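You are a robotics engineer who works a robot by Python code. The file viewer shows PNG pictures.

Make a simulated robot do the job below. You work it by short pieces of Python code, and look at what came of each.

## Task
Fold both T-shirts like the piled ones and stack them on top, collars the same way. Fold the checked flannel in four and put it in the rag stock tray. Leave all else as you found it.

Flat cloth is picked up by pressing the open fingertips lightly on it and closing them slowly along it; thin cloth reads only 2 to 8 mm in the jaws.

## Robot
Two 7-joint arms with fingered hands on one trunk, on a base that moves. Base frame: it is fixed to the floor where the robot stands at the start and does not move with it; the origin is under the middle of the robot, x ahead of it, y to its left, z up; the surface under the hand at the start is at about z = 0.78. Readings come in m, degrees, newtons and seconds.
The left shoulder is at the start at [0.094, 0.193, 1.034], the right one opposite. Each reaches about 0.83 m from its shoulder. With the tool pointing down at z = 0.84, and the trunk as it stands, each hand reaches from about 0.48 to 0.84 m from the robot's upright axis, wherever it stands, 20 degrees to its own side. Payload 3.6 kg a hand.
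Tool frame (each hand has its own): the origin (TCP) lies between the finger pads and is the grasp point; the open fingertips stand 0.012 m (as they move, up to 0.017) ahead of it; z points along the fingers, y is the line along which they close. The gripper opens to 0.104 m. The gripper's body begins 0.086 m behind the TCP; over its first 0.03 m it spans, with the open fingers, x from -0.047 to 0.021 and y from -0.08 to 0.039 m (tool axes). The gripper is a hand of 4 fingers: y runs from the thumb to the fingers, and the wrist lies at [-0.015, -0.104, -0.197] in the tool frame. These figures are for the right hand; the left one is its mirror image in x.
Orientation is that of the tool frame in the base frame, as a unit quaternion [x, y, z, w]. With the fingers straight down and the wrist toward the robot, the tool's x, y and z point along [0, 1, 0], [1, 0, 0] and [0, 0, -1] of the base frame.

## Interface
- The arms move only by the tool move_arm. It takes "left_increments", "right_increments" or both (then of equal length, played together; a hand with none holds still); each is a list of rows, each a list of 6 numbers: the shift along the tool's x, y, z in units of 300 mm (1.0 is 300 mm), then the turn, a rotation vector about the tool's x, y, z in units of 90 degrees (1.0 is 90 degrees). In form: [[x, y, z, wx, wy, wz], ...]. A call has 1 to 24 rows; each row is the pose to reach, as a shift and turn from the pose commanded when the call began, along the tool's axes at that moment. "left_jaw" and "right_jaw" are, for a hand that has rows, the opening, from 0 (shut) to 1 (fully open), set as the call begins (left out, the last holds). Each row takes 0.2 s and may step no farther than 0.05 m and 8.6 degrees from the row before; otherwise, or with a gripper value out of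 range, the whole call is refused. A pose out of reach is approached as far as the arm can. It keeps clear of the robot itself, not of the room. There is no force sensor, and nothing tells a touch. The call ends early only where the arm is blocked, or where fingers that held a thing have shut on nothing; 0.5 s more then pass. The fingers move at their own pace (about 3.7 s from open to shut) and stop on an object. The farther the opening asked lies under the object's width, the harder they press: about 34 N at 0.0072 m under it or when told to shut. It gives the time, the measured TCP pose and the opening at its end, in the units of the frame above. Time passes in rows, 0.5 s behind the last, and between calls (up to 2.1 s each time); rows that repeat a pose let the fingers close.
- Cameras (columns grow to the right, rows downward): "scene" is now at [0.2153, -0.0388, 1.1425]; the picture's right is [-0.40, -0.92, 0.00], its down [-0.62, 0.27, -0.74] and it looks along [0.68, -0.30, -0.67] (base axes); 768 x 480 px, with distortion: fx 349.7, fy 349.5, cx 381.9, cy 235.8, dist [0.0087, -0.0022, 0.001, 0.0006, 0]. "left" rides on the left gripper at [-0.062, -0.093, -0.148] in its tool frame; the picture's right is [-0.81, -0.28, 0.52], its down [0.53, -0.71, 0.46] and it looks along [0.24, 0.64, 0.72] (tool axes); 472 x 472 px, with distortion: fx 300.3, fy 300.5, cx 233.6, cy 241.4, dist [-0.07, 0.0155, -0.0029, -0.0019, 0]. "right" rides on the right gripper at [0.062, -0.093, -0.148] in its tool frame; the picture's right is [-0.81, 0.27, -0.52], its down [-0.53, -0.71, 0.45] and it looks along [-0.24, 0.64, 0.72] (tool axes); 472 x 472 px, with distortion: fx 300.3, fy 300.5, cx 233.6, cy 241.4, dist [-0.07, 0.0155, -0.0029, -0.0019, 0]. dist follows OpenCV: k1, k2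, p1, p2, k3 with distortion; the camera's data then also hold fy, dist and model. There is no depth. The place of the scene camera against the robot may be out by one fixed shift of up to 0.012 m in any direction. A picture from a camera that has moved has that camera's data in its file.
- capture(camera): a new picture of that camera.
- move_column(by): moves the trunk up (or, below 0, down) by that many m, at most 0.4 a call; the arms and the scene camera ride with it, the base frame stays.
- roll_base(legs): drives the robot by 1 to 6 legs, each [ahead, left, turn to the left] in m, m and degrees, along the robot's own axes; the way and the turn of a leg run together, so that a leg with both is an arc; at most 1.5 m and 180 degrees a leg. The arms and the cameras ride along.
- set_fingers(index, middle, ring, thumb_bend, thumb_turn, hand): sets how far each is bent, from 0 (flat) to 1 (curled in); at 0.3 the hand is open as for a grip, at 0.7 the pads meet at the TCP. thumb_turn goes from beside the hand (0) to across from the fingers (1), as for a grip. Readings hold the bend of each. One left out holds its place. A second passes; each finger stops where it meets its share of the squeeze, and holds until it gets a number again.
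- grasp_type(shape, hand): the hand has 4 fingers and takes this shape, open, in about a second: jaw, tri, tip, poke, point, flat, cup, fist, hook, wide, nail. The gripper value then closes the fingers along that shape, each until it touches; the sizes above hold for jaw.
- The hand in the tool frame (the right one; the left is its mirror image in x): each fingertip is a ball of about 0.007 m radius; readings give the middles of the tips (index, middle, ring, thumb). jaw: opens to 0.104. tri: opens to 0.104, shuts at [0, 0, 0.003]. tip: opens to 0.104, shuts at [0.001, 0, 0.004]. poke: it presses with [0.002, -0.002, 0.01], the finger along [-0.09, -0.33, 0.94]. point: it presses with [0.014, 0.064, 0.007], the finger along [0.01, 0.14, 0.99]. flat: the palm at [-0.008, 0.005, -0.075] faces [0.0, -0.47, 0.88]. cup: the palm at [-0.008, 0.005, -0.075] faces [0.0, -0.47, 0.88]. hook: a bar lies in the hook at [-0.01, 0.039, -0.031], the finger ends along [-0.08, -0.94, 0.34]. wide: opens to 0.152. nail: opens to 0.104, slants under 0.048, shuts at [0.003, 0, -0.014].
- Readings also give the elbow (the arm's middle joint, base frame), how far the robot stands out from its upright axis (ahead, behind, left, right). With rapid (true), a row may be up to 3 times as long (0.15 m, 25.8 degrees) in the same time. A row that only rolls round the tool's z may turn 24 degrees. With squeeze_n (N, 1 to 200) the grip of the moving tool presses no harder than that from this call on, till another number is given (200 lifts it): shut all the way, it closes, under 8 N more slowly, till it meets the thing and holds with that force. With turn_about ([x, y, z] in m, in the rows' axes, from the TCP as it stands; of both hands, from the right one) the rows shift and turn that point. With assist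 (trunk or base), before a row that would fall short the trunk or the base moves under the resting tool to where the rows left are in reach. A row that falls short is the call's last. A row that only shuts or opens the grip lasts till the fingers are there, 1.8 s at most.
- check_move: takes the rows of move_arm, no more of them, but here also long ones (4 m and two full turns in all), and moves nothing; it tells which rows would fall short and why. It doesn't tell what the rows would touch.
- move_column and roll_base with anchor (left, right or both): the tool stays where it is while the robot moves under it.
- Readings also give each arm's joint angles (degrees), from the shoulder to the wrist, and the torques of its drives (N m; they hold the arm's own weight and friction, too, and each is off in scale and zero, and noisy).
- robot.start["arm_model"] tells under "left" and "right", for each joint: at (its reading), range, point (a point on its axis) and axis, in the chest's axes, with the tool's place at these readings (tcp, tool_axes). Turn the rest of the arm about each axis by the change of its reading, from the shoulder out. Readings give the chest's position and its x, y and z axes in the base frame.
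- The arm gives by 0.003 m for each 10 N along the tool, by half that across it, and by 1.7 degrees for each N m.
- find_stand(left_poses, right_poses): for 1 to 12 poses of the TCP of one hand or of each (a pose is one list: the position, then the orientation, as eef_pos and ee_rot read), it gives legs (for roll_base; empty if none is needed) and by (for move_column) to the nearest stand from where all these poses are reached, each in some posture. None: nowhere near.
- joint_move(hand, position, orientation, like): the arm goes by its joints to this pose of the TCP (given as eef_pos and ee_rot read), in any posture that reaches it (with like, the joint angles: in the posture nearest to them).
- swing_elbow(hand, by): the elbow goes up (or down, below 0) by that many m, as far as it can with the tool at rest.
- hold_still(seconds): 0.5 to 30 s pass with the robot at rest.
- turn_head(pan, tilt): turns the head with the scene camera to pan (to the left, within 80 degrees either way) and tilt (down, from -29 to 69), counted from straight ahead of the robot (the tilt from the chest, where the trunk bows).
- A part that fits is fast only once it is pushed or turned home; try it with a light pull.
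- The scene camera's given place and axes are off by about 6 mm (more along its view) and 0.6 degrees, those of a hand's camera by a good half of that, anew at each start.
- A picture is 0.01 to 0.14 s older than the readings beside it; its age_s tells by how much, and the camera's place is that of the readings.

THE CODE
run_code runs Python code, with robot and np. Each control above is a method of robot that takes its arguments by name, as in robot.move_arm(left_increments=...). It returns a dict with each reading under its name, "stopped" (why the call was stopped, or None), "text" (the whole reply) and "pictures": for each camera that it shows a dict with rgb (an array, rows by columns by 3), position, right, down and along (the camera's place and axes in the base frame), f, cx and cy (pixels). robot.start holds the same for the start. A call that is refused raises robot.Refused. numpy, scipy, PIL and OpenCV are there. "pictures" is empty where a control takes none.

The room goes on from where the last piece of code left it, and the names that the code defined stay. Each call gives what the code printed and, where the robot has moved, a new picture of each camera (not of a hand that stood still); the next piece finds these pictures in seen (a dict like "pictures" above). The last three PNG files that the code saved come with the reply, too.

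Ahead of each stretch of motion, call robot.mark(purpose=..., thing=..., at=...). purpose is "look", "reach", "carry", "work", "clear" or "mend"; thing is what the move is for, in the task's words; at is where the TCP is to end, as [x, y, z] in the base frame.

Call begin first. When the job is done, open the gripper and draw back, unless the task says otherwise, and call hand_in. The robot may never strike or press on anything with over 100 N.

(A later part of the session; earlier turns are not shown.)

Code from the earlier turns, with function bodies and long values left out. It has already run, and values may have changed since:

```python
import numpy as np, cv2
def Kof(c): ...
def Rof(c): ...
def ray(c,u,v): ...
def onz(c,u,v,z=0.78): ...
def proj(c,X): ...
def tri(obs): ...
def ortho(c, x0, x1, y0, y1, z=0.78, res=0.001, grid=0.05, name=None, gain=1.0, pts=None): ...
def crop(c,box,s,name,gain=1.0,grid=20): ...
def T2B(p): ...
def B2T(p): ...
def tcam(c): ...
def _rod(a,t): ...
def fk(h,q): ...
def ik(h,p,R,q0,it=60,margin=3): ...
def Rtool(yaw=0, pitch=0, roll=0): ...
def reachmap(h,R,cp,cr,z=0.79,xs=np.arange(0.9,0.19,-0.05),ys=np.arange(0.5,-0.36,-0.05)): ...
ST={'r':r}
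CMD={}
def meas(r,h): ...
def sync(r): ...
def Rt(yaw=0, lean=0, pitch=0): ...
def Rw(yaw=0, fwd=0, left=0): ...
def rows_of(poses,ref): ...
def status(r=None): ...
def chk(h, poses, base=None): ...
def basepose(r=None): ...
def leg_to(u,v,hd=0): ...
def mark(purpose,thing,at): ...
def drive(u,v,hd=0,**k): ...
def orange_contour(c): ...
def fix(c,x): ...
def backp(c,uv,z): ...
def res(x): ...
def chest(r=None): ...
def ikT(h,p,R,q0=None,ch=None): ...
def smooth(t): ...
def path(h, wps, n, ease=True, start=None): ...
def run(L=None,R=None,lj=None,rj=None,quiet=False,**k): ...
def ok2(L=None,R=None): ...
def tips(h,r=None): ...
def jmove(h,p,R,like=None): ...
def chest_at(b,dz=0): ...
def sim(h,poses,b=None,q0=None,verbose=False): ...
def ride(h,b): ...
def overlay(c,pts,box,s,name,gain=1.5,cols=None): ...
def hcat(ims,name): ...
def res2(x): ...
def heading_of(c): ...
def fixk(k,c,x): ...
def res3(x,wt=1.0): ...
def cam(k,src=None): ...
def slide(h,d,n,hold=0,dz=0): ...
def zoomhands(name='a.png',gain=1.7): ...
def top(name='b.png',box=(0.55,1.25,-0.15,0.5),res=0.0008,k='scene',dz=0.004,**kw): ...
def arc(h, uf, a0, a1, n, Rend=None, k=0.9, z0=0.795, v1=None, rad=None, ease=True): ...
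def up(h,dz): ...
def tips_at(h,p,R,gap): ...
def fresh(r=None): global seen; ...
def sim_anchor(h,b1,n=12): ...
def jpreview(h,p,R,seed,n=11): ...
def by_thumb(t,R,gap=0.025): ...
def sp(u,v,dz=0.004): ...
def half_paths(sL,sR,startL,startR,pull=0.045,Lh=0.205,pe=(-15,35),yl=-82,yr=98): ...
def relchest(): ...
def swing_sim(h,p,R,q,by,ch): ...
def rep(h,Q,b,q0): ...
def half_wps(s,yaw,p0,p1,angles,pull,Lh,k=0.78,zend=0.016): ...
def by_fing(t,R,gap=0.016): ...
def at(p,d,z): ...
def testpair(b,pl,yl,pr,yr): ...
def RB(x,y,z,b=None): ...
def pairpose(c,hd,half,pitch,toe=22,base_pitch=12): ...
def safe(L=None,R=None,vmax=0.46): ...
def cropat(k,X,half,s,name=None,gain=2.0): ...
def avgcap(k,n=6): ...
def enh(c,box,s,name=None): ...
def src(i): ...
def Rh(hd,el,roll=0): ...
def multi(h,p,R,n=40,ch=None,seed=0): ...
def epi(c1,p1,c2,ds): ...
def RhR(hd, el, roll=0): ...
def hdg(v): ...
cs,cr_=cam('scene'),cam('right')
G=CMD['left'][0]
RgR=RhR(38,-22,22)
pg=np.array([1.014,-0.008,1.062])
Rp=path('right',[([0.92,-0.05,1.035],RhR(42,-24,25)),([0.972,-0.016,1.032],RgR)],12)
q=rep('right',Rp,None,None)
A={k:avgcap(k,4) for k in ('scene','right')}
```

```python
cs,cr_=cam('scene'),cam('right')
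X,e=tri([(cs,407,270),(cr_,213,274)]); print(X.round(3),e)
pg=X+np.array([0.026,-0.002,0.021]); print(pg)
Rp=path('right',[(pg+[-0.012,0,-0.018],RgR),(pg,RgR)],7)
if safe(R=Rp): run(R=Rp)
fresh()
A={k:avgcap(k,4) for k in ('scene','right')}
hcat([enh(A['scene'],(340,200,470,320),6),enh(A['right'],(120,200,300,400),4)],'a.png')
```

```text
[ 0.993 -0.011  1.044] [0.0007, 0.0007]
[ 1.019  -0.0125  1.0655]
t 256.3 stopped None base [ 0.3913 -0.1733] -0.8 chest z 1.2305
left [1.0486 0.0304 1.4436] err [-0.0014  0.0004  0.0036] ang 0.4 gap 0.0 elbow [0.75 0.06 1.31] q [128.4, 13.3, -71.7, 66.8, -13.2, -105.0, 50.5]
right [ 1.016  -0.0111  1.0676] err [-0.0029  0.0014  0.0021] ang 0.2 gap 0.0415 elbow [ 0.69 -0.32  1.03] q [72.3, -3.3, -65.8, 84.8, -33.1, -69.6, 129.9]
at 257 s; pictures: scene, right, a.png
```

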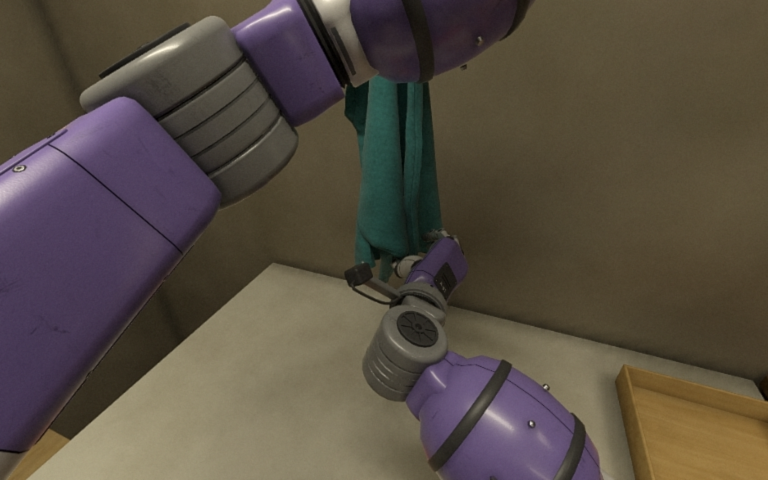

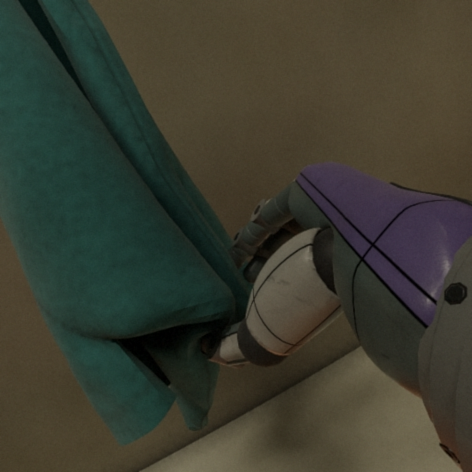

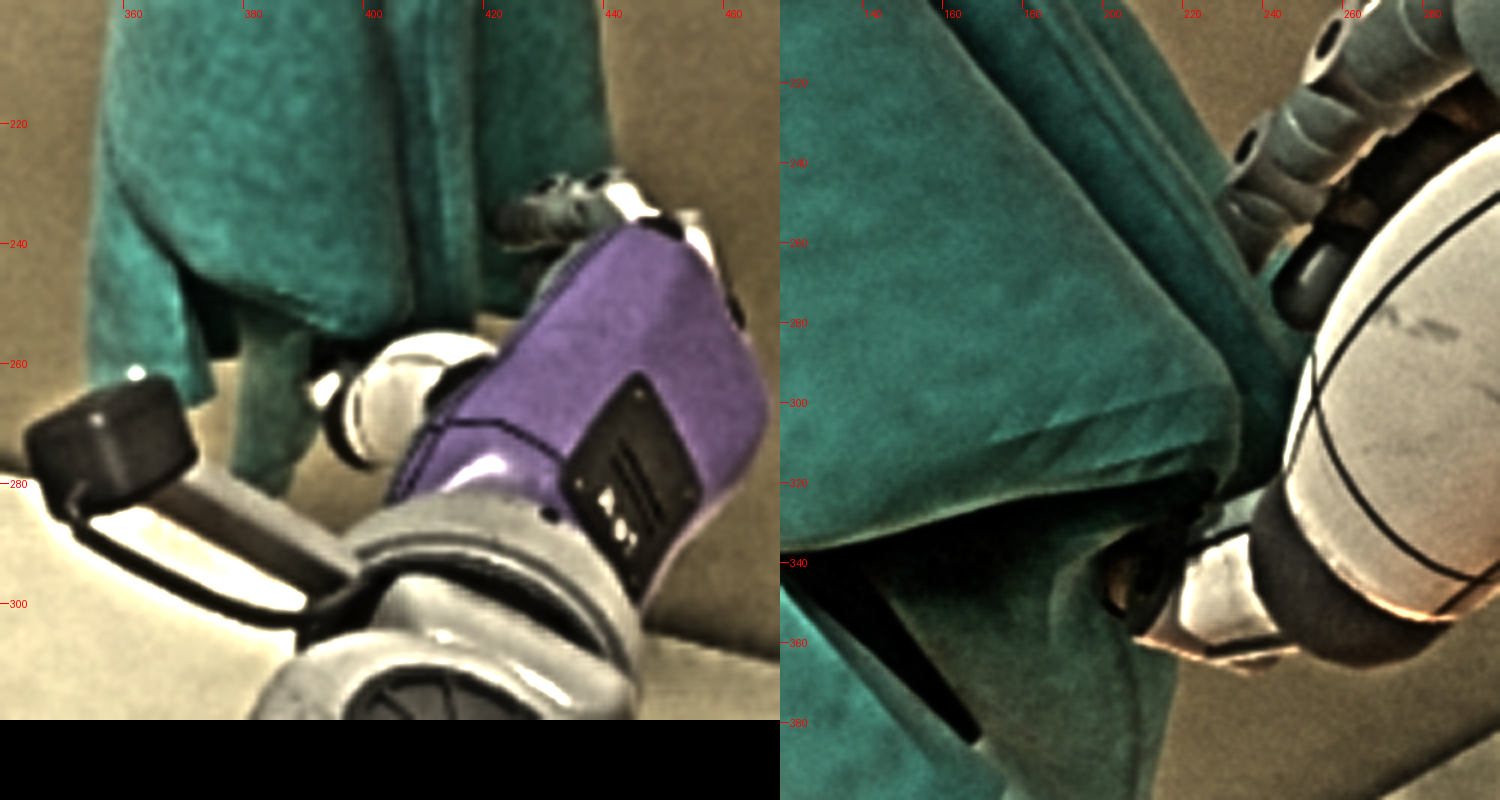

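```python
Rp=path('right',[([1.005,-0.02,1.04],RgR),([1.006,-0.042,1.032],RgR),([1.022,-0.028,1.03],RgR),([1.026,-0.003,1.033],RgR),([1.024,-0.004,1.064],RgR)],16)
mark('mend','teal T-shirt, hem corner',Rp[-1][0])
if safe(R=Rp): run(R=Rp)
fresh()
A={k:avgcap(k,4) for k in ('scene','right')}
hcat([enh(A['scene'],(340,200,470,320),6),enh(A['right'],(120,200,300,400),4)],'a.png')
```

```text
t 260.4 stopped None base [ 0.3913 -0.1733] -0.8 chest z 1.2305
left [1.0487 0.0305 1.4432] err [-0.0013  0.0005  0.0032] ang 0.4 gap 0.0 elbow [0.75 0.06 1.31] q [128.3, 13.3, -71.7, 66.8, -13.2, -105.0, 50.6]
right [ 1.0211 -0.0032  1.0656] err [-0.0029  0.0008  0.0016] ang 0.3 gap 0.0415 elbow [ 0.72 -0.33  1.07] q [83.4, -1.5, -78.9, 81.7, -24.1, -74.3, 141.7]
at 261 s; pictures: scene, right, a.png
```

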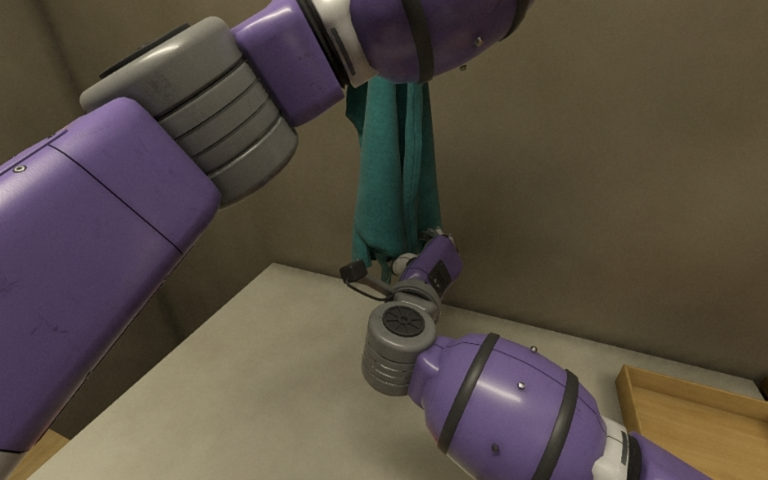

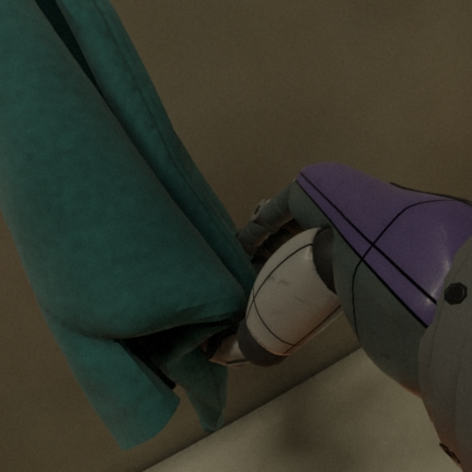

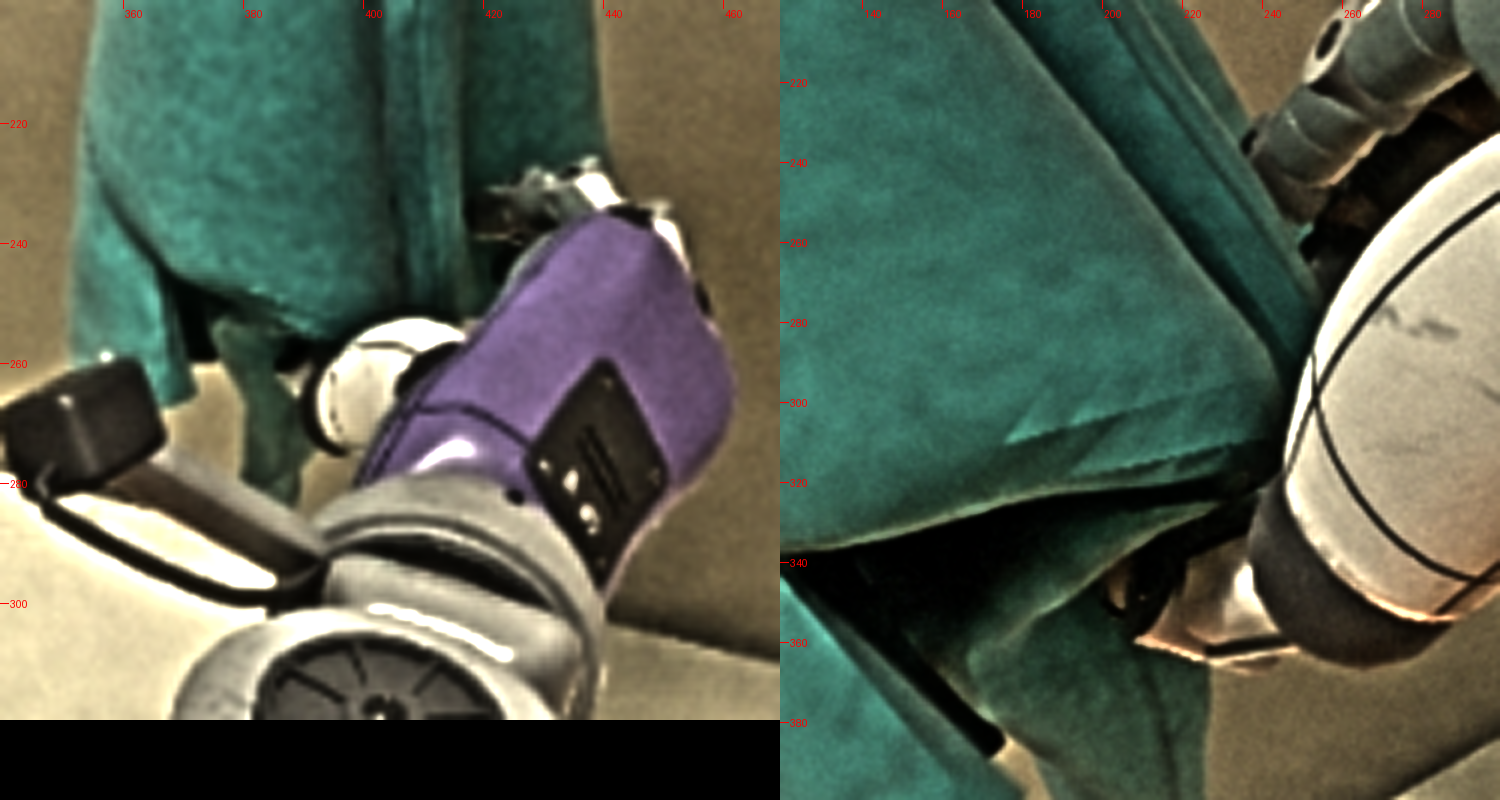

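```python
p0=CMD['right'][0]
mark('reach','teal T-shirt, pinch the hem corner',p0+[0.004,-0.022,0])
run(R=path('right',[(p0+[0.004,-0.022,-0.002],RgR)],4),rj=0.14,quiet=True)
run(R=[CMD['right']]*2,rj=0,quiet=True)
Rp=path('right',[([0.995,-0.10,1.085],RhR(48,-24,35))],8)
mark('work','teal T-shirt, spread it',Rp[-1][0])
if safe(R=Rp): run(R=Rp)
```

```text
t 265.4 stopped None base [ 0.3913 -0.1733] -0.8 chest z 1.2304
left [1.0488 0.0304 1.443 ] err [-0.0012  0.0004  0.003 ] ang 0.3 gap 0.0 elbow [0.75 0.06 1.31] q [128.3, 13.3, -71.7, 66.8, -13.2, -105.0, 50.6]
right [ 0.9925 -0.0991  1.0867] err [-0.0025  0.0009  0.0017] ang 0.3 gap 0.0 elbow [ 0.71 -0.48  1.1 ] q [86.3, 25.9, -81.2, 107.2, -21.0, -59.3, 134.0]
at 265 s; pictures: scene, right
```

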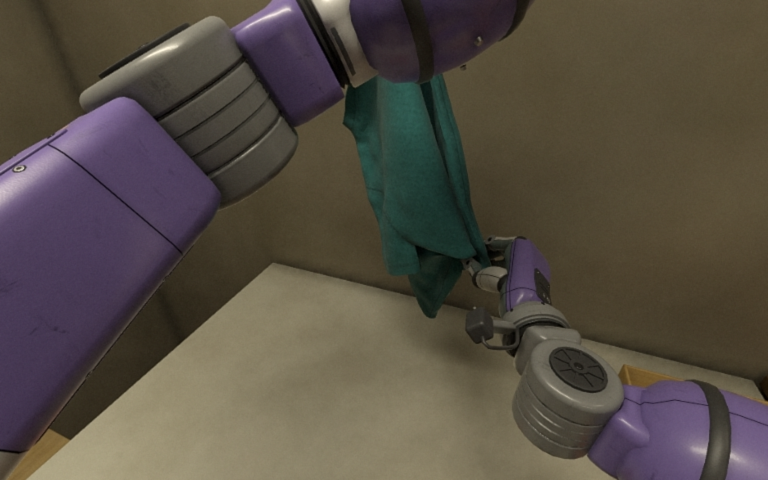

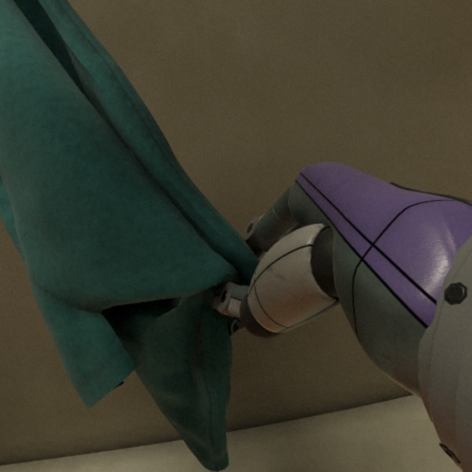

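```python
fresh()
A={k:avgcap(k,6) for k in ('scene','right')}
hcat([enh(A['scene'],(380,180,530,330),5),enh(A['right'],(130,200,310,400),4)],'a.png')
```

```text
at 266 s; pictures: a.png
```

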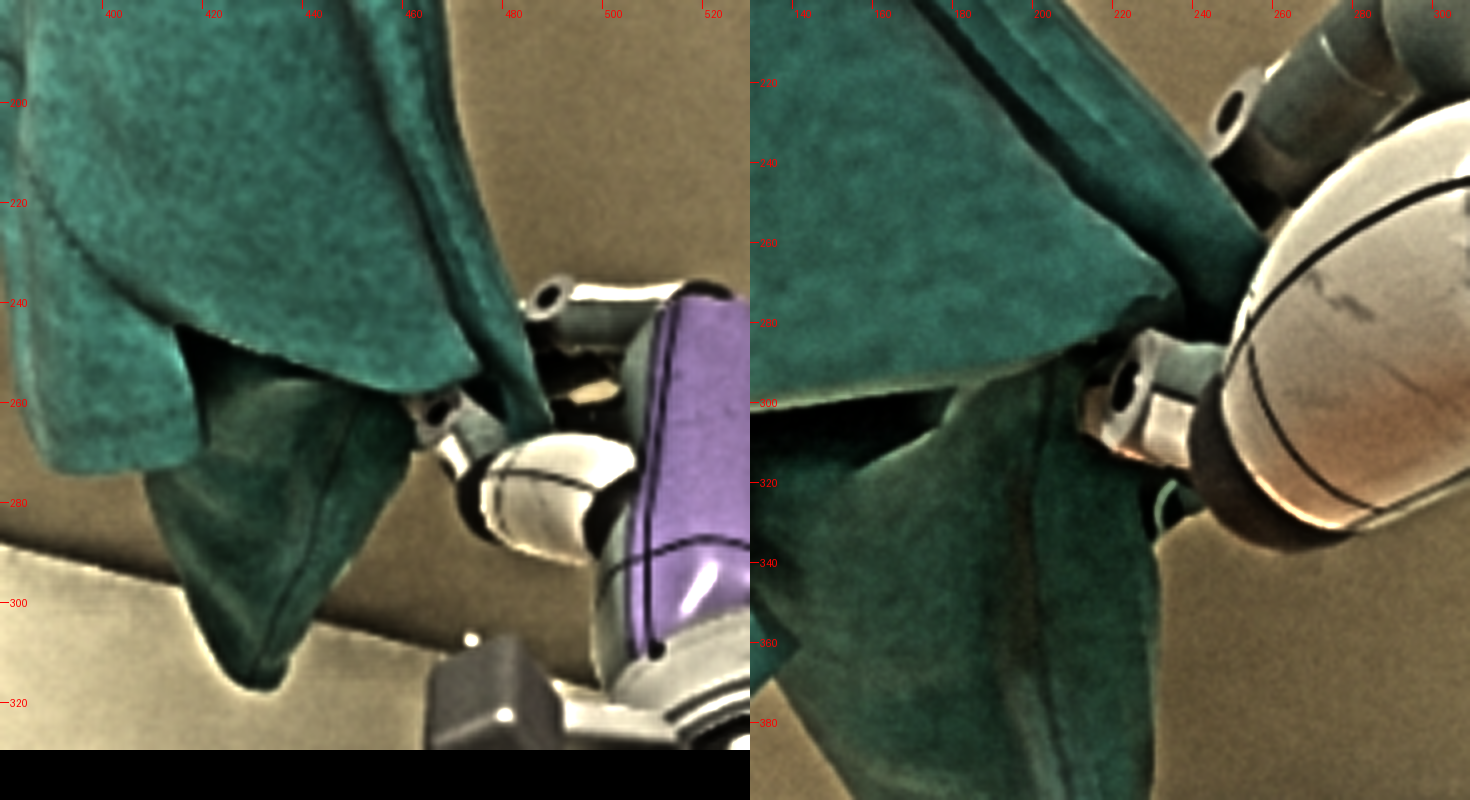

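```python
R1=RhR(28,-22,25); p1=np.array([1.005,-0.10,1.075])
Rp=path('right',[(p1,R1)],5); rep('right',Rp,None,None)
mark('mend','teal T-shirt, free the second edge',p1)
if safe(R=Rp):
    run(R=Rp,quiet=True)
    run(R=path('right',[(p1+0.008*R1[:,1]-0.004*R1[:,2],R1)],3)+[(p1+0.008*R1[:,1]-0.004*R1[:,2],R1)]*2,rj=0.18)
fresh()
A={k:avgcap(k,4) for k in ('scene','right')}
hcat([enh(A['scene'],(340,180,530,330),4),enh(A['right'],(80,200,310,400),4)],'a.png')
```

```text
r err 0.000 elbow maxv [ 0.71 -0.4   1.06] minz [ 0.71 -0.4   1.06] q4 98..106 q6 -86..-63 q2 10..23 end [ 81.  10. -77.  98. -27. -87. 138.]
t 268.9 stopped None base [ 0.3913 -0.1733] -0.8 chest z 1.2304
left [1.0488 0.0305 1.443 ] err [-0.0012  0.0005  0.003 ] ang 0.4 gap 0.0 elbow [0.75 0.06 1.31] q [128.3, 13.3, -71.7, 66.8, -13.2, -105.0, 50.6]
right [ 1.0041 -0.1057  1.0812] err [-0.0022  0.0019  0.0016] ang 0.2 gap 0.02 elbow [ 0.71 -0.4   1.07] q [81.7, 11.4, -77.4, 99.9, -25.3, -87.2, 137.1]
at 269 s; pictures: scene, right, a.png
```

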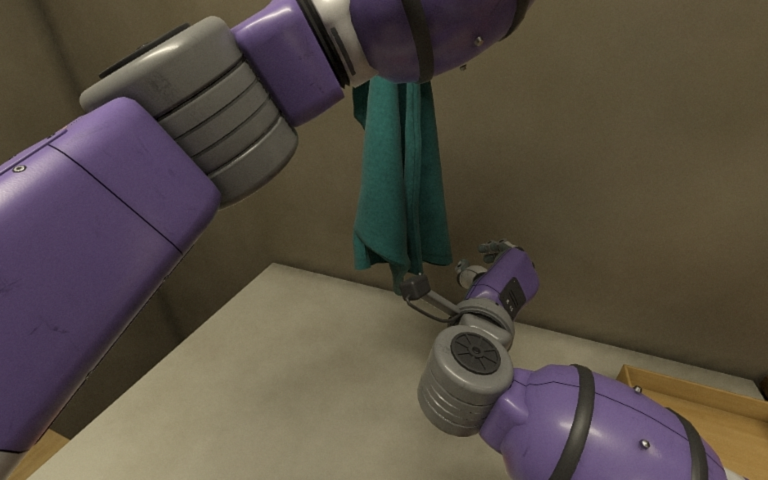

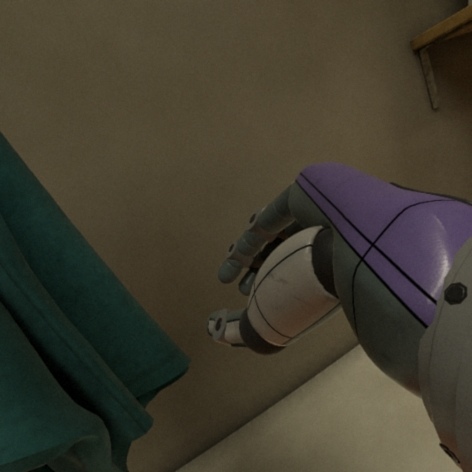

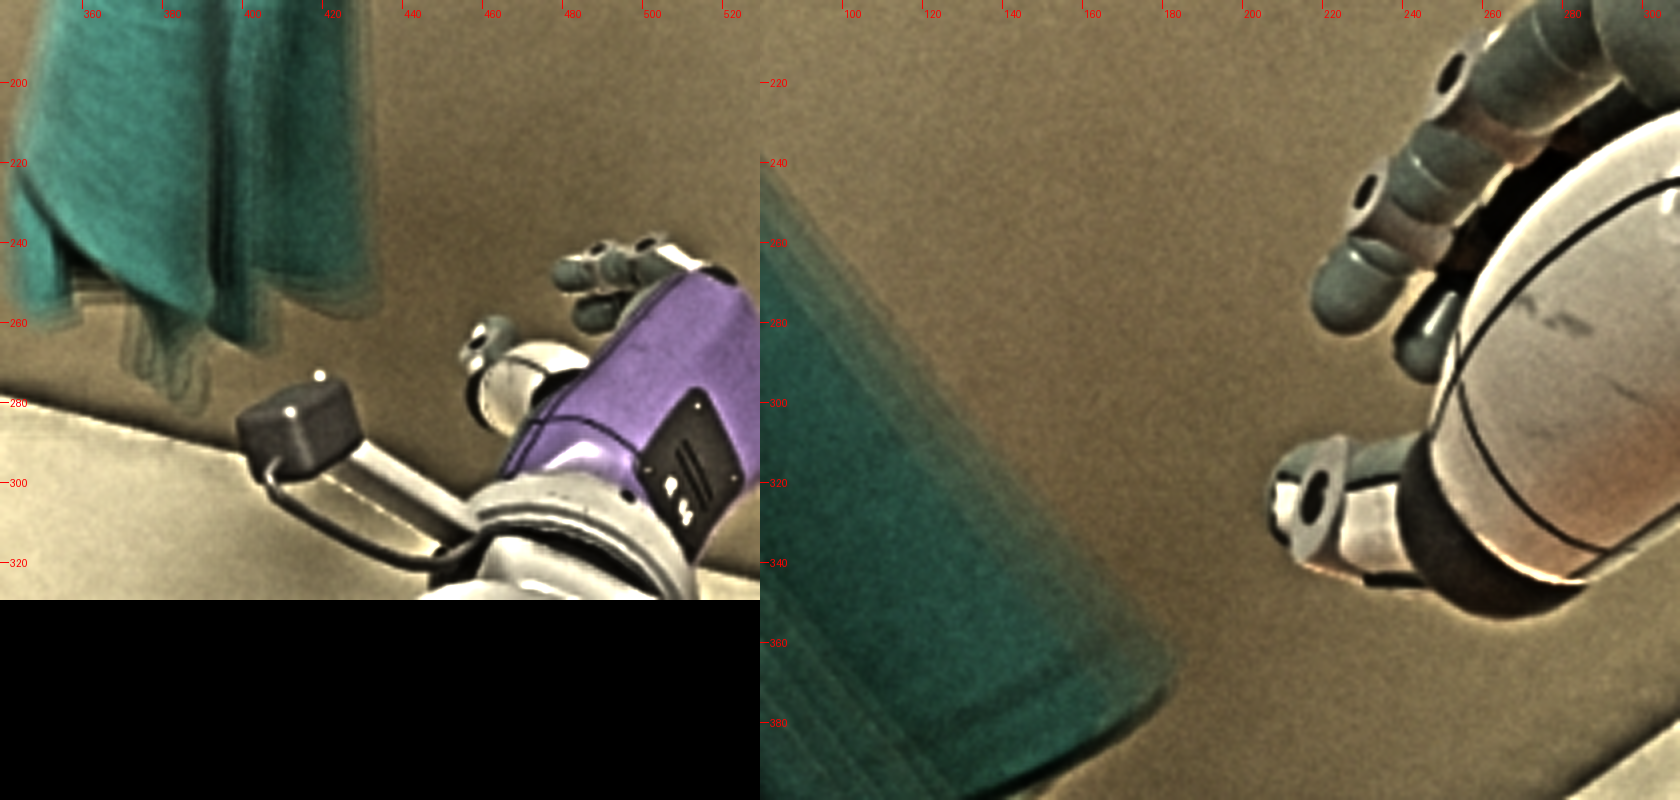

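```python
r=robot.hold_still(seconds=2.0); ST['r']=r
fresh()
A={k:avgcap(k,4) for k in ('scene','right')}
hcat([enh(A['scene'],(340,170,470,310),6),enh(A['right'],(0,270,210,472),4)],'a.png')
```

```text
at 274 s; pictures: scene, a.png
```

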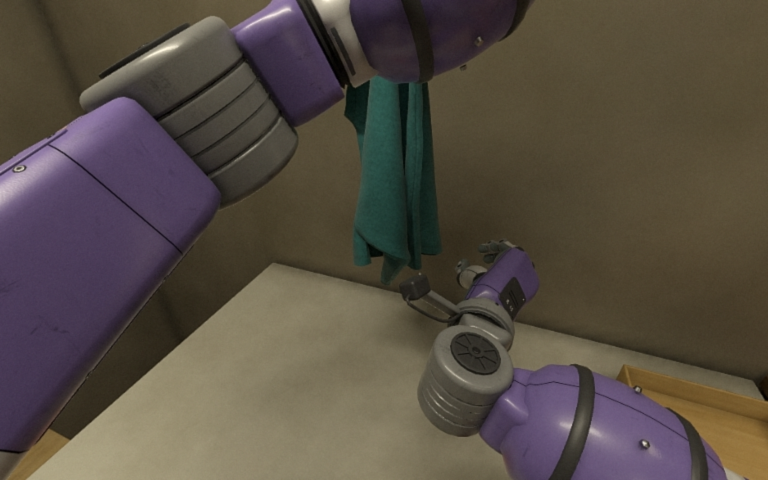

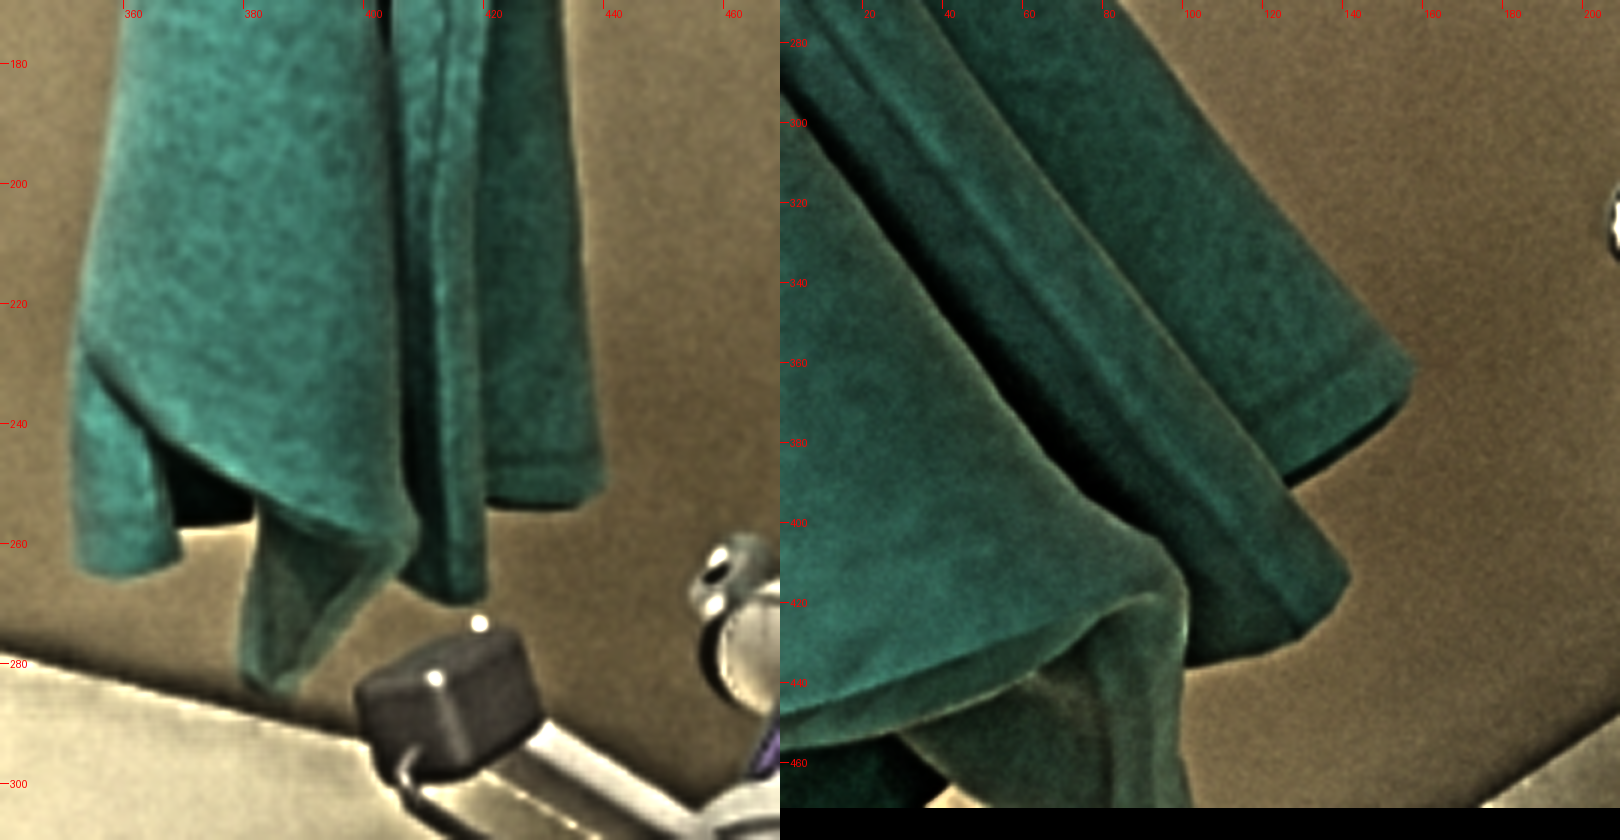

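```python
fresh(); cs,cr_=cam('scene'),cam('right')
for n,a,b in [('corner A',(416,270),(129,429)),('A right',(420,267),(142,414)),('A left',(406,266),(104,436)),('nb bump',(409,258),(101,422)),('nb low',(399,269),(99,465)),('pleat r',(440,250),(158,363))]:
    X,e=tri([(cs,*a),(cr_,*b)]); print(n,X.round(3),e)
for px in ((404,263),(399,269),(394,276),(388,284)):
    print(px); epi(cs,px,cr_,(0.49,0.51,0.53,0.55,0.58))
```

```text
corner A [ 0.98  -0.026  1.057] [0.0019, 0.0019]
A right [ 1.051 -0.016  1.013] [0.0001, 0.0001]
A left [ 0.998 -0.007  1.048] [0.0004, 0.0004]
nb bump [1.03  0.    1.039] [0.0027, 0.0027]
nb low [1.016 0.011 1.023] [0.0024, 0.0024]
pleat r [ 1.127 -0.034  1.005] [0.0007, 0.0007]
(404, 263)
   0.49 [ 0.958 -0.016  1.082] [ 80. 428.]
   0.51 [ 0.974 -0.011  1.071] [ 86. 430.]
   0.53 [ 0.989 -0.006  1.059] [ 92. 431.]
   0.55 [ 1.005 -0.001  1.048] [ 96. 432.]
   0.58 [1.028 0.006 1.031] [101. 433.]
(399, 269)
   0.49 [ 0.951 -0.011  1.075] [ 74. 459.]
   0.51 [ 0.966 -0.006  1.064] [ 82. 458.]
   0.53 [ 0.982 -0.001  1.052] [ 88. 458.]
   0.55 [0.997 0.004 1.04 ] [ 93. 457.]
   0.58 [1.02  0.012 1.022] [ 98. 456.]
(394, 276)
   0.49 [ 0.943 -0.006  1.067] [ 71. 497.]
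   0.51 [ 0.958 -0.001  1.055] [ 79. 493.]
   0.53 [0.974 0.004 1.043] [ 86. 489.]
   0.55 [0.989 0.009 1.031] [ 91. 486.]
   0.58 [1.011 0.017 1.013] [ 97. 483.]
(388, 284)
   0.49 [ 0.934 -0.001  1.059] [ 65. 547.]
   0.51 [0.949 0.005 1.046] [ 74. 537.]
   0.53 [0.964 0.01  1.034] [ 81. 530.]
   0.55 [0.978 0.015 1.021] [ 87. 524.]
   0.58 [1.    0.024 1.003] [ 94. 517.]
at 275 s; pictures: none, as the robot has not moved
```

```python
print(onz(cs,416,270,1.045).round(3),onz(cs,406,266,1.045).round(3),onz(cs,420,268,1.045).round(3))
R2=RhR(24,-8,12)
pre=by_thumb([0.975,-0.016,1.022],R2,0.03)
Rp=path('right',[([0.975,-0.075,1.03],RhR(26,-14,18)),pre],10); q=rep('right',Rp,None,None)
rep('right',path('right',[by_thumb([1.012,-0.004,1.058],R2,0.03)],6,start=Rp[-1]),None,q)
print(tips_at('right',*pre,0.03).round(3))
mark('mend','teal T-shirt, hem corner',pre[0])
if safe(R=Rp): run(R=Rp,rj=0.3)
fresh()
A={k:avgcap(k,4) for k in ('scene','right')}
hcat([enh(A['scene'],(340,200,470,320),6),enh(A['right'],(120,200,300,400),4)],'a.png')
```

```text
[ 0.997 -0.023  1.045] [ 1.002 -0.006  1.045] [ 1.005 -0.027  1.045]
r err 0.000 elbow maxv [ 0.68 -0.31  1.02] minz [ 0.68 -0.33  1.02] q4 78..99 q6 -91..-87 q2 -6..11 end [ 72.  -6. -81.  78. -43. -91. 163.]
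r err 0.000 elbow maxv [ 0.7  -0.29  1.05] minz [ 0.68 -0.3   1.03] q4 71..77 q6 -90..-86 q2 -9..-6 end [ 77. -10. -77.  71. -40. -87. 161.]
[[ 0.995 -0.053  1.037]
 [ 0.994 -0.057  1.02 ]
 [ 0.99  -0.063  1.005]
 [ 0.975 -0.016  1.022]]
t 277.7 stopped None base [ 0.3913 -0.1733] -0.8 chest z 1.2305
left [1.0488 0.0302 1.4431] err [-0.0012  0.0002  0.0031] ang 0.4 gap 0.0 elbow [0.75 0.06 1.31] q [128.3, 13.3, -71.7, 66.8, -13.2, -105.0, 50.6]
right [ 0.9787 -0.0357  1.0289] err [-0.0029  0.0009  0.002 ] ang 0.2 gap 0.0307 elbow [ 0.68 -0.31  1.02] q [72.0, -6.2, -81.2, 78.5, -43.5, -91.4, 162.7]
at 278 s; pictures: scene, right, a.png
```

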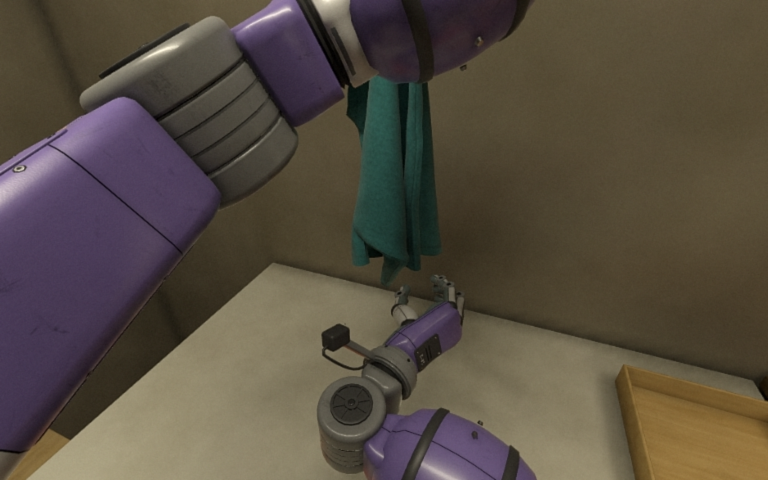

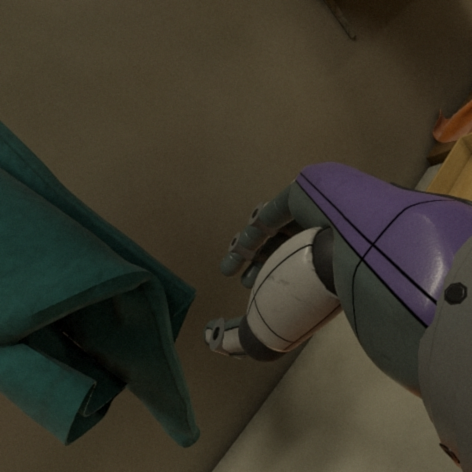

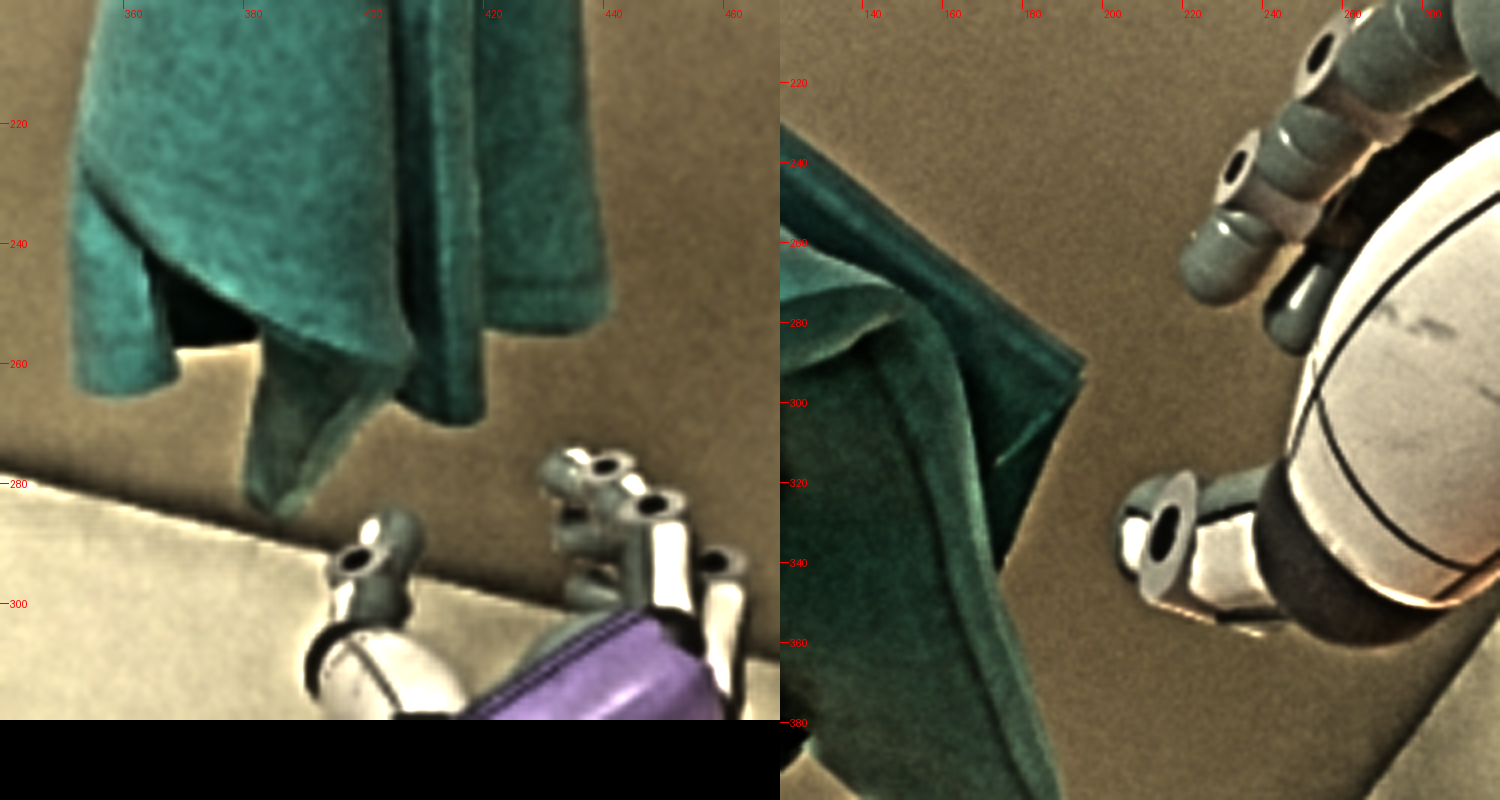

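```python
fresh(); cs,cr2=cam('scene'),cam('right')
for n,a,b in [('corner A',(415,270),(195,291)),('hem left',(405,265),(173,316)),('nb bump',(407,258),(152,273)),('nb mid',(400,270),(168,325)),('nb low',(386,286),(186,447)),('thumb',(405,289),(213,326))]:
    X,e=tri([(cs,*a),(cr2,*b)]); print(n,X.round(3),e)
for px in ((404,265),(400,270),(396,276)):
    print(px); epi(cs,px,cr2,(0.49,0.51,0.53,0.55))
print(tips('right').round(3))
```

```text
corner A [ 0.996 -0.023  1.045] [0.0015, 0.0015]
hem left [ 1.009 -0.003  1.041] [0.0013, 0.0013]
nb bump [ 0.984 -0.012  1.073] [0.0002, 0.0002]
nb mid [0.994 0.002 1.042] [0.0007, 0.0007]
nb low [1.101 0.07  0.914] [0.0059, 0.0059]
thumb [ 0.969 -0.015  1.028] [0.001, 0.001]
(404, 265)
   0.49 [ 0.956 -0.016  1.08 ] [155. 257.]
   0.51 [ 0.972 -0.012  1.069] [160. 280.]
   0.53 [ 0.988 -0.007  1.057] [163. 298.]
   0.55 [ 1.003 -0.002  1.045] [167. 314.]
(400, 270)
   0.49 [ 0.951 -0.012  1.074] [159. 271.]
   0.51 [ 0.966 -0.008  1.063] [164. 294.]
   0.53 [ 0.982 -0.003  1.051] [168. 312.]
   0.55 [0.997 0.002 1.039] [171. 327.]
(396, 276)
   0.49 [ 0.944 -0.009  1.068] [166. 287.]
   0.51 [ 0.959 -0.004  1.055] [171. 309.]
   0.53 [0.975 0.001 1.043] [174. 328.]
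   0.55 [0.99  0.006 1.031] [177. 343.]
[[ 0.992 -0.052  1.038]
 [ 0.992 -0.057  1.022]
 [ 0.987 -0.062  1.007]
 [ 0.972 -0.015  1.023]]
at 278 s; pictures: none, as the robot has not moved
```

```python
R3=RhR(38,-6,14)
Rp=path('right',[by_thumb([0.982,-0.018,1.04],RhR(32,-7,13),0.03),by_thumb([0.993,-0.015,1.051],R3,0.03),by_thumb([1.004,-0.013,1.057],R3,0.03)],8)
if safe(R=Rp): run(R=Rp)
fresh()
a=[enh(avgcap('scene',3),(370,220,470,310),7),enh(avgcap('right',3),(150,230,290,390),4)]
hcat(a,'a.png')
```

```text
t 279.8 stopped None base [ 0.3913 -0.1733] -0.8 chest z 1.2311
left [1.0489 0.0305 1.4428] err [-0.0011  0.0005  0.0028] ang 0.3 gap 0.0 elbow [0.75 0.06 1.31] q [128.2, 13.3, -71.7, 66.9, -13.3, -105.0, 50.6]
right [ 1.0124 -0.0302  1.0638] err [-0.0029  0.0011  0.0012] ang 0.3 gap 0.0307 elbow [ 0.71 -0.35  1.05] q [77.8, 2.1, -80.3, 83.7, -38.5, -74.1, 163.2]
at 280 s; pictures: scene, right, a.png
```

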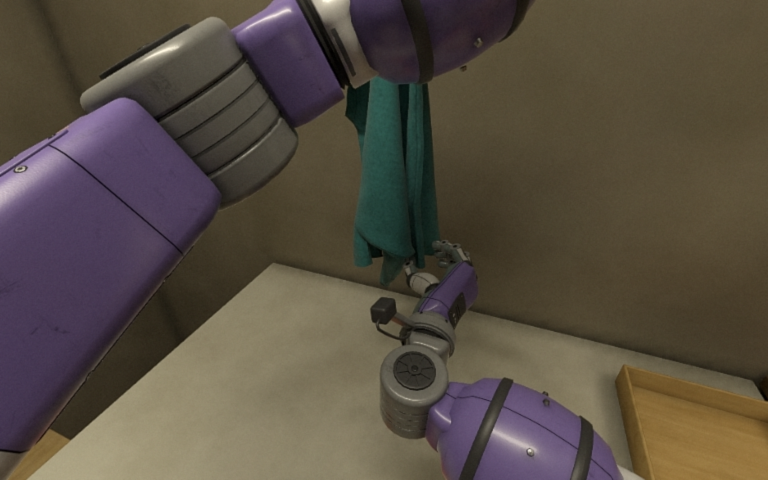

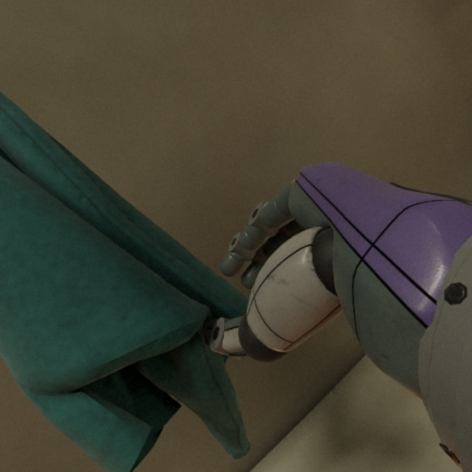

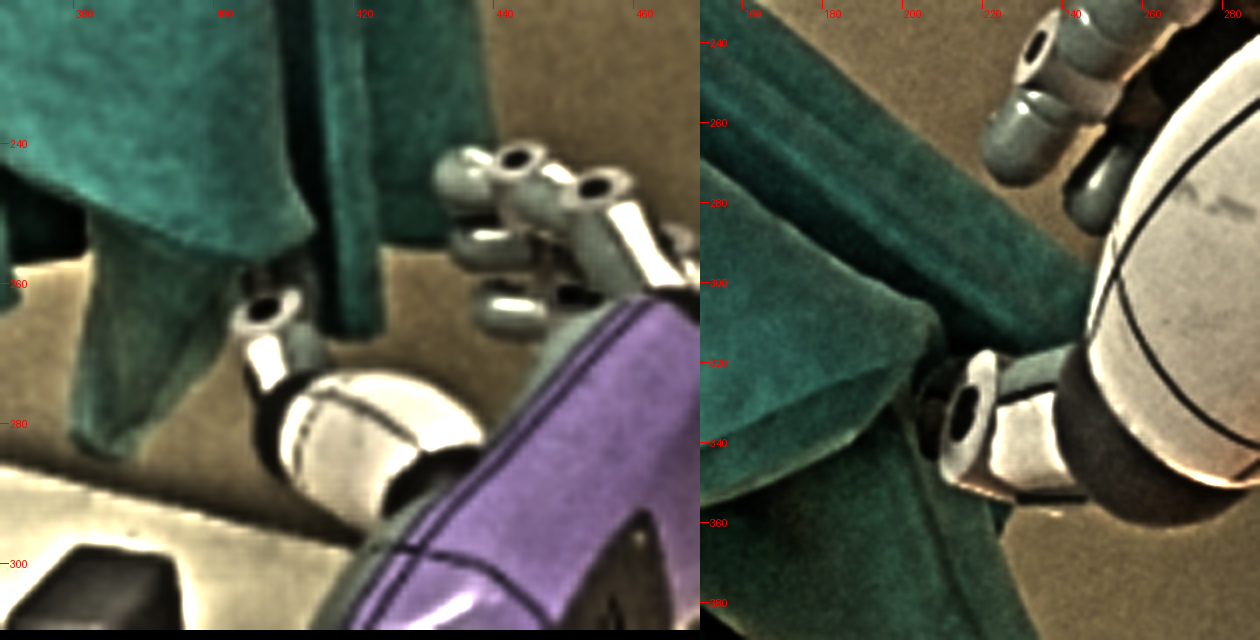

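```python
p0=CMD['right'][0]; p1=p0-0.008*R3[:,1]+0.003*R3[:,2]+[0,0,0.002]
mark('reach','teal T-shirt, pinch the hem corner',p1)
run(R=path('right',[(p1,R3)],4,ease=False)+[(p1,R3)]*2,rj=0,quiet=True)
Rp=path('right',[([1.0,-0.11,1.09],RhR(48,-18,32))],8)
mark('work','teal T-shirt, spread it',Rp[-1][0])
if safe(R=Rp): run(R=Rp)
fresh()
a=[enh(avgcap('scene',3),(340,180,530,320),4),enh(avgcap('right',3),(120,200,300,400),4)]
hcat(a,'a.png')
```

```text
t 284.1 stopped None base [ 0.3913 -0.1733] -0.8 chest z 1.2308
left [1.0486 0.0303 1.4431] err [-0.0014  0.0003  0.0031] ang 0.4 gap 0.0 elbow [0.75 0.06 1.31] q [128.3, 13.3, -71.7, 66.9, -13.2, -105.0, 50.6]
right [ 0.9973 -0.1092  1.0915] err [-0.0027  0.0008  0.0015] ang 0.3 gap 0.0 elbow [ 0.71 -0.49  1.1 ] q [87.6, 27.0, -84.9, 106.1, -27.1, -59.9, 146.2]
at 285 s; pictures: scene, right, a.png
```

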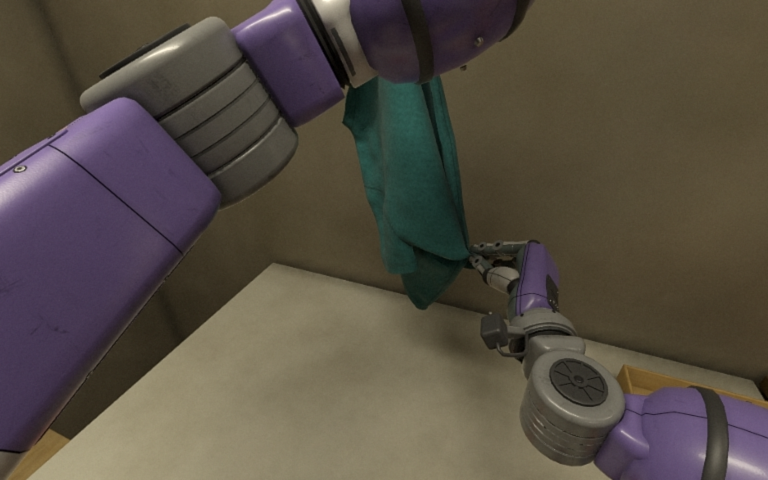

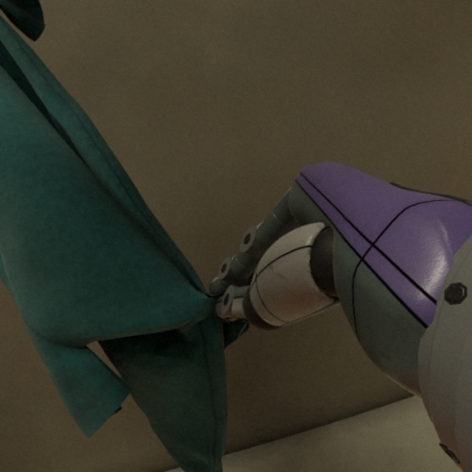

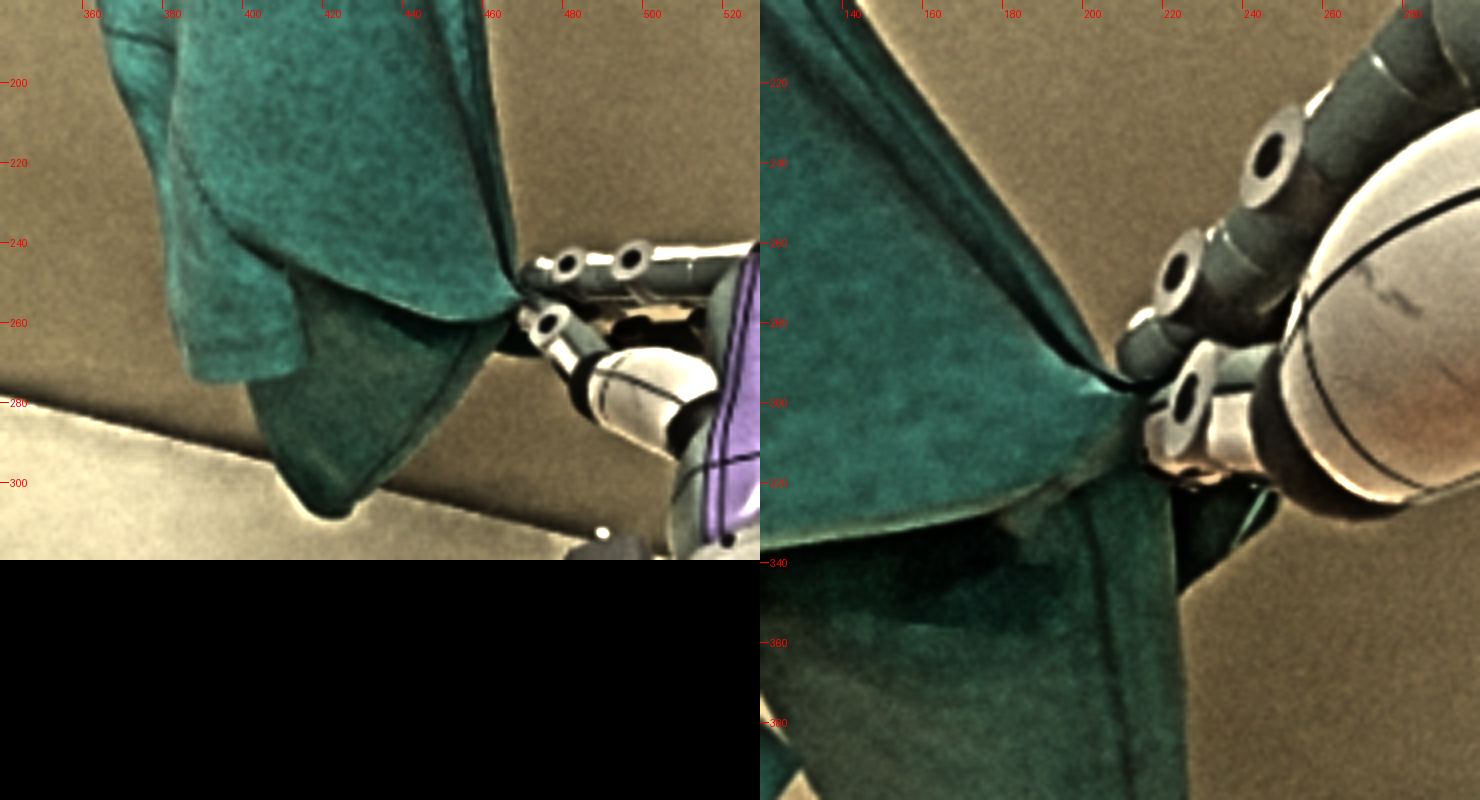

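```python
r=ST['r']
for k,v in r.items():
    if k not in('text','pictures') and ('right' in k): print(k,v)
print(r['text'][:1500])
enh(avgcap('right',8),(170,255,270,355),9,'a.png')
```

```text
right_eef_pos [0.9607, -0.2891, 1.0915]
right_ee_rot [0.665, 0.46, 0.587, -0.031]
right_finger_gap 0.0
right_shape jaw
right_bend [0.69, 0.71, 0.72, 0.7, 1.0]
right_fingertips [[0.0072, 0.0039, 0.0045], [-0.0098, 0.0018, 0.0052], [-0.0282, 0.0003, 0.0008], [-0.0003, -0.006, 0.0026]]
right_joint angles [87.6, 27.0, -84.9, 106.1, -27.1, -59.9, 146.2]
right_joint torques [13.25, 0.97, 7.65, 3.38, -0.76, -0.28, 0.01]
right_elbow [0.608, -0.606, 1.101]
right joints allow a turn about the tool's z of [150.0, -200.0]
time_s: 284.1
left_eef_pos: [1.0366, -0.1613, 1.4431]
left_ee_rot: [0.363, 0.768, 0.509, 0.138]
left_finger_gap: 0.0
left_shape: jaw
left_bend: [0.7, 0.72, 0.72, 0.71, 1.0]
left_fingertips: [[-0.0072, 0.0016, 0.0036], [0.0109, 0.0002, 0.0038], [0.028, -0.0006, 0.0003], [0.0011, -0.0074, 0.0033]]
left_joint angles: [128.3, 13.3, -71.7, 66.9, -13.2, -105.0, 50.6]
left_joint torques: [21.44, -0.27, 4.1, 1.66, -1.09, 0.69, -0.18]
left_elbow: [0.747, -0.078, 1.314]
right_eef_pos: [0.9607, -0.2891, 1.0915]
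right_ee_rot: [0.665, 0.46, 0.587, -0.031]
right_finger_gap: 0.0
right_shape: jaw
right_bend: [0.69, 0.71, 0.72, 0.7, 1.0]
right_fingertips: [[0.0072, 0.0039, 0.0045], [-0.0098, 0.0018, 0.0052], [-0.0282, 0.0003, 0.0008], [-0.0003, -0.006, 0.0026]]
right_joint angles: [87.6, 27.0, -84.9, 106.1, -27.1, -59.9, 146.2]
right_joint torques: [13.25, 0.97, 7.65, 3.38, -0.76, -0.28, 0.01]
right_elbow: [0.608, -0.606, 1.101]
right joints allow a turn about the tool's z of: [150.0, -200.0]
trunk travel left (down, up): [-0.452, 0.084]
robot x, y, heading: [0.3532, -0.2417, -11.3]
stands out: [0.67, 0.26, 0.31, 0.37]
chest position: [0.3916, -0.2485, 1.2308]
chest axes: [[0.9028, -0.1816, -0.3899], [0.1972, 0.9804, 0.0001], [0.3822, -0.077, 0.9208]]
head pan, tilt: [22.0, 30.0]
at 286 s; pictures: a.png
```

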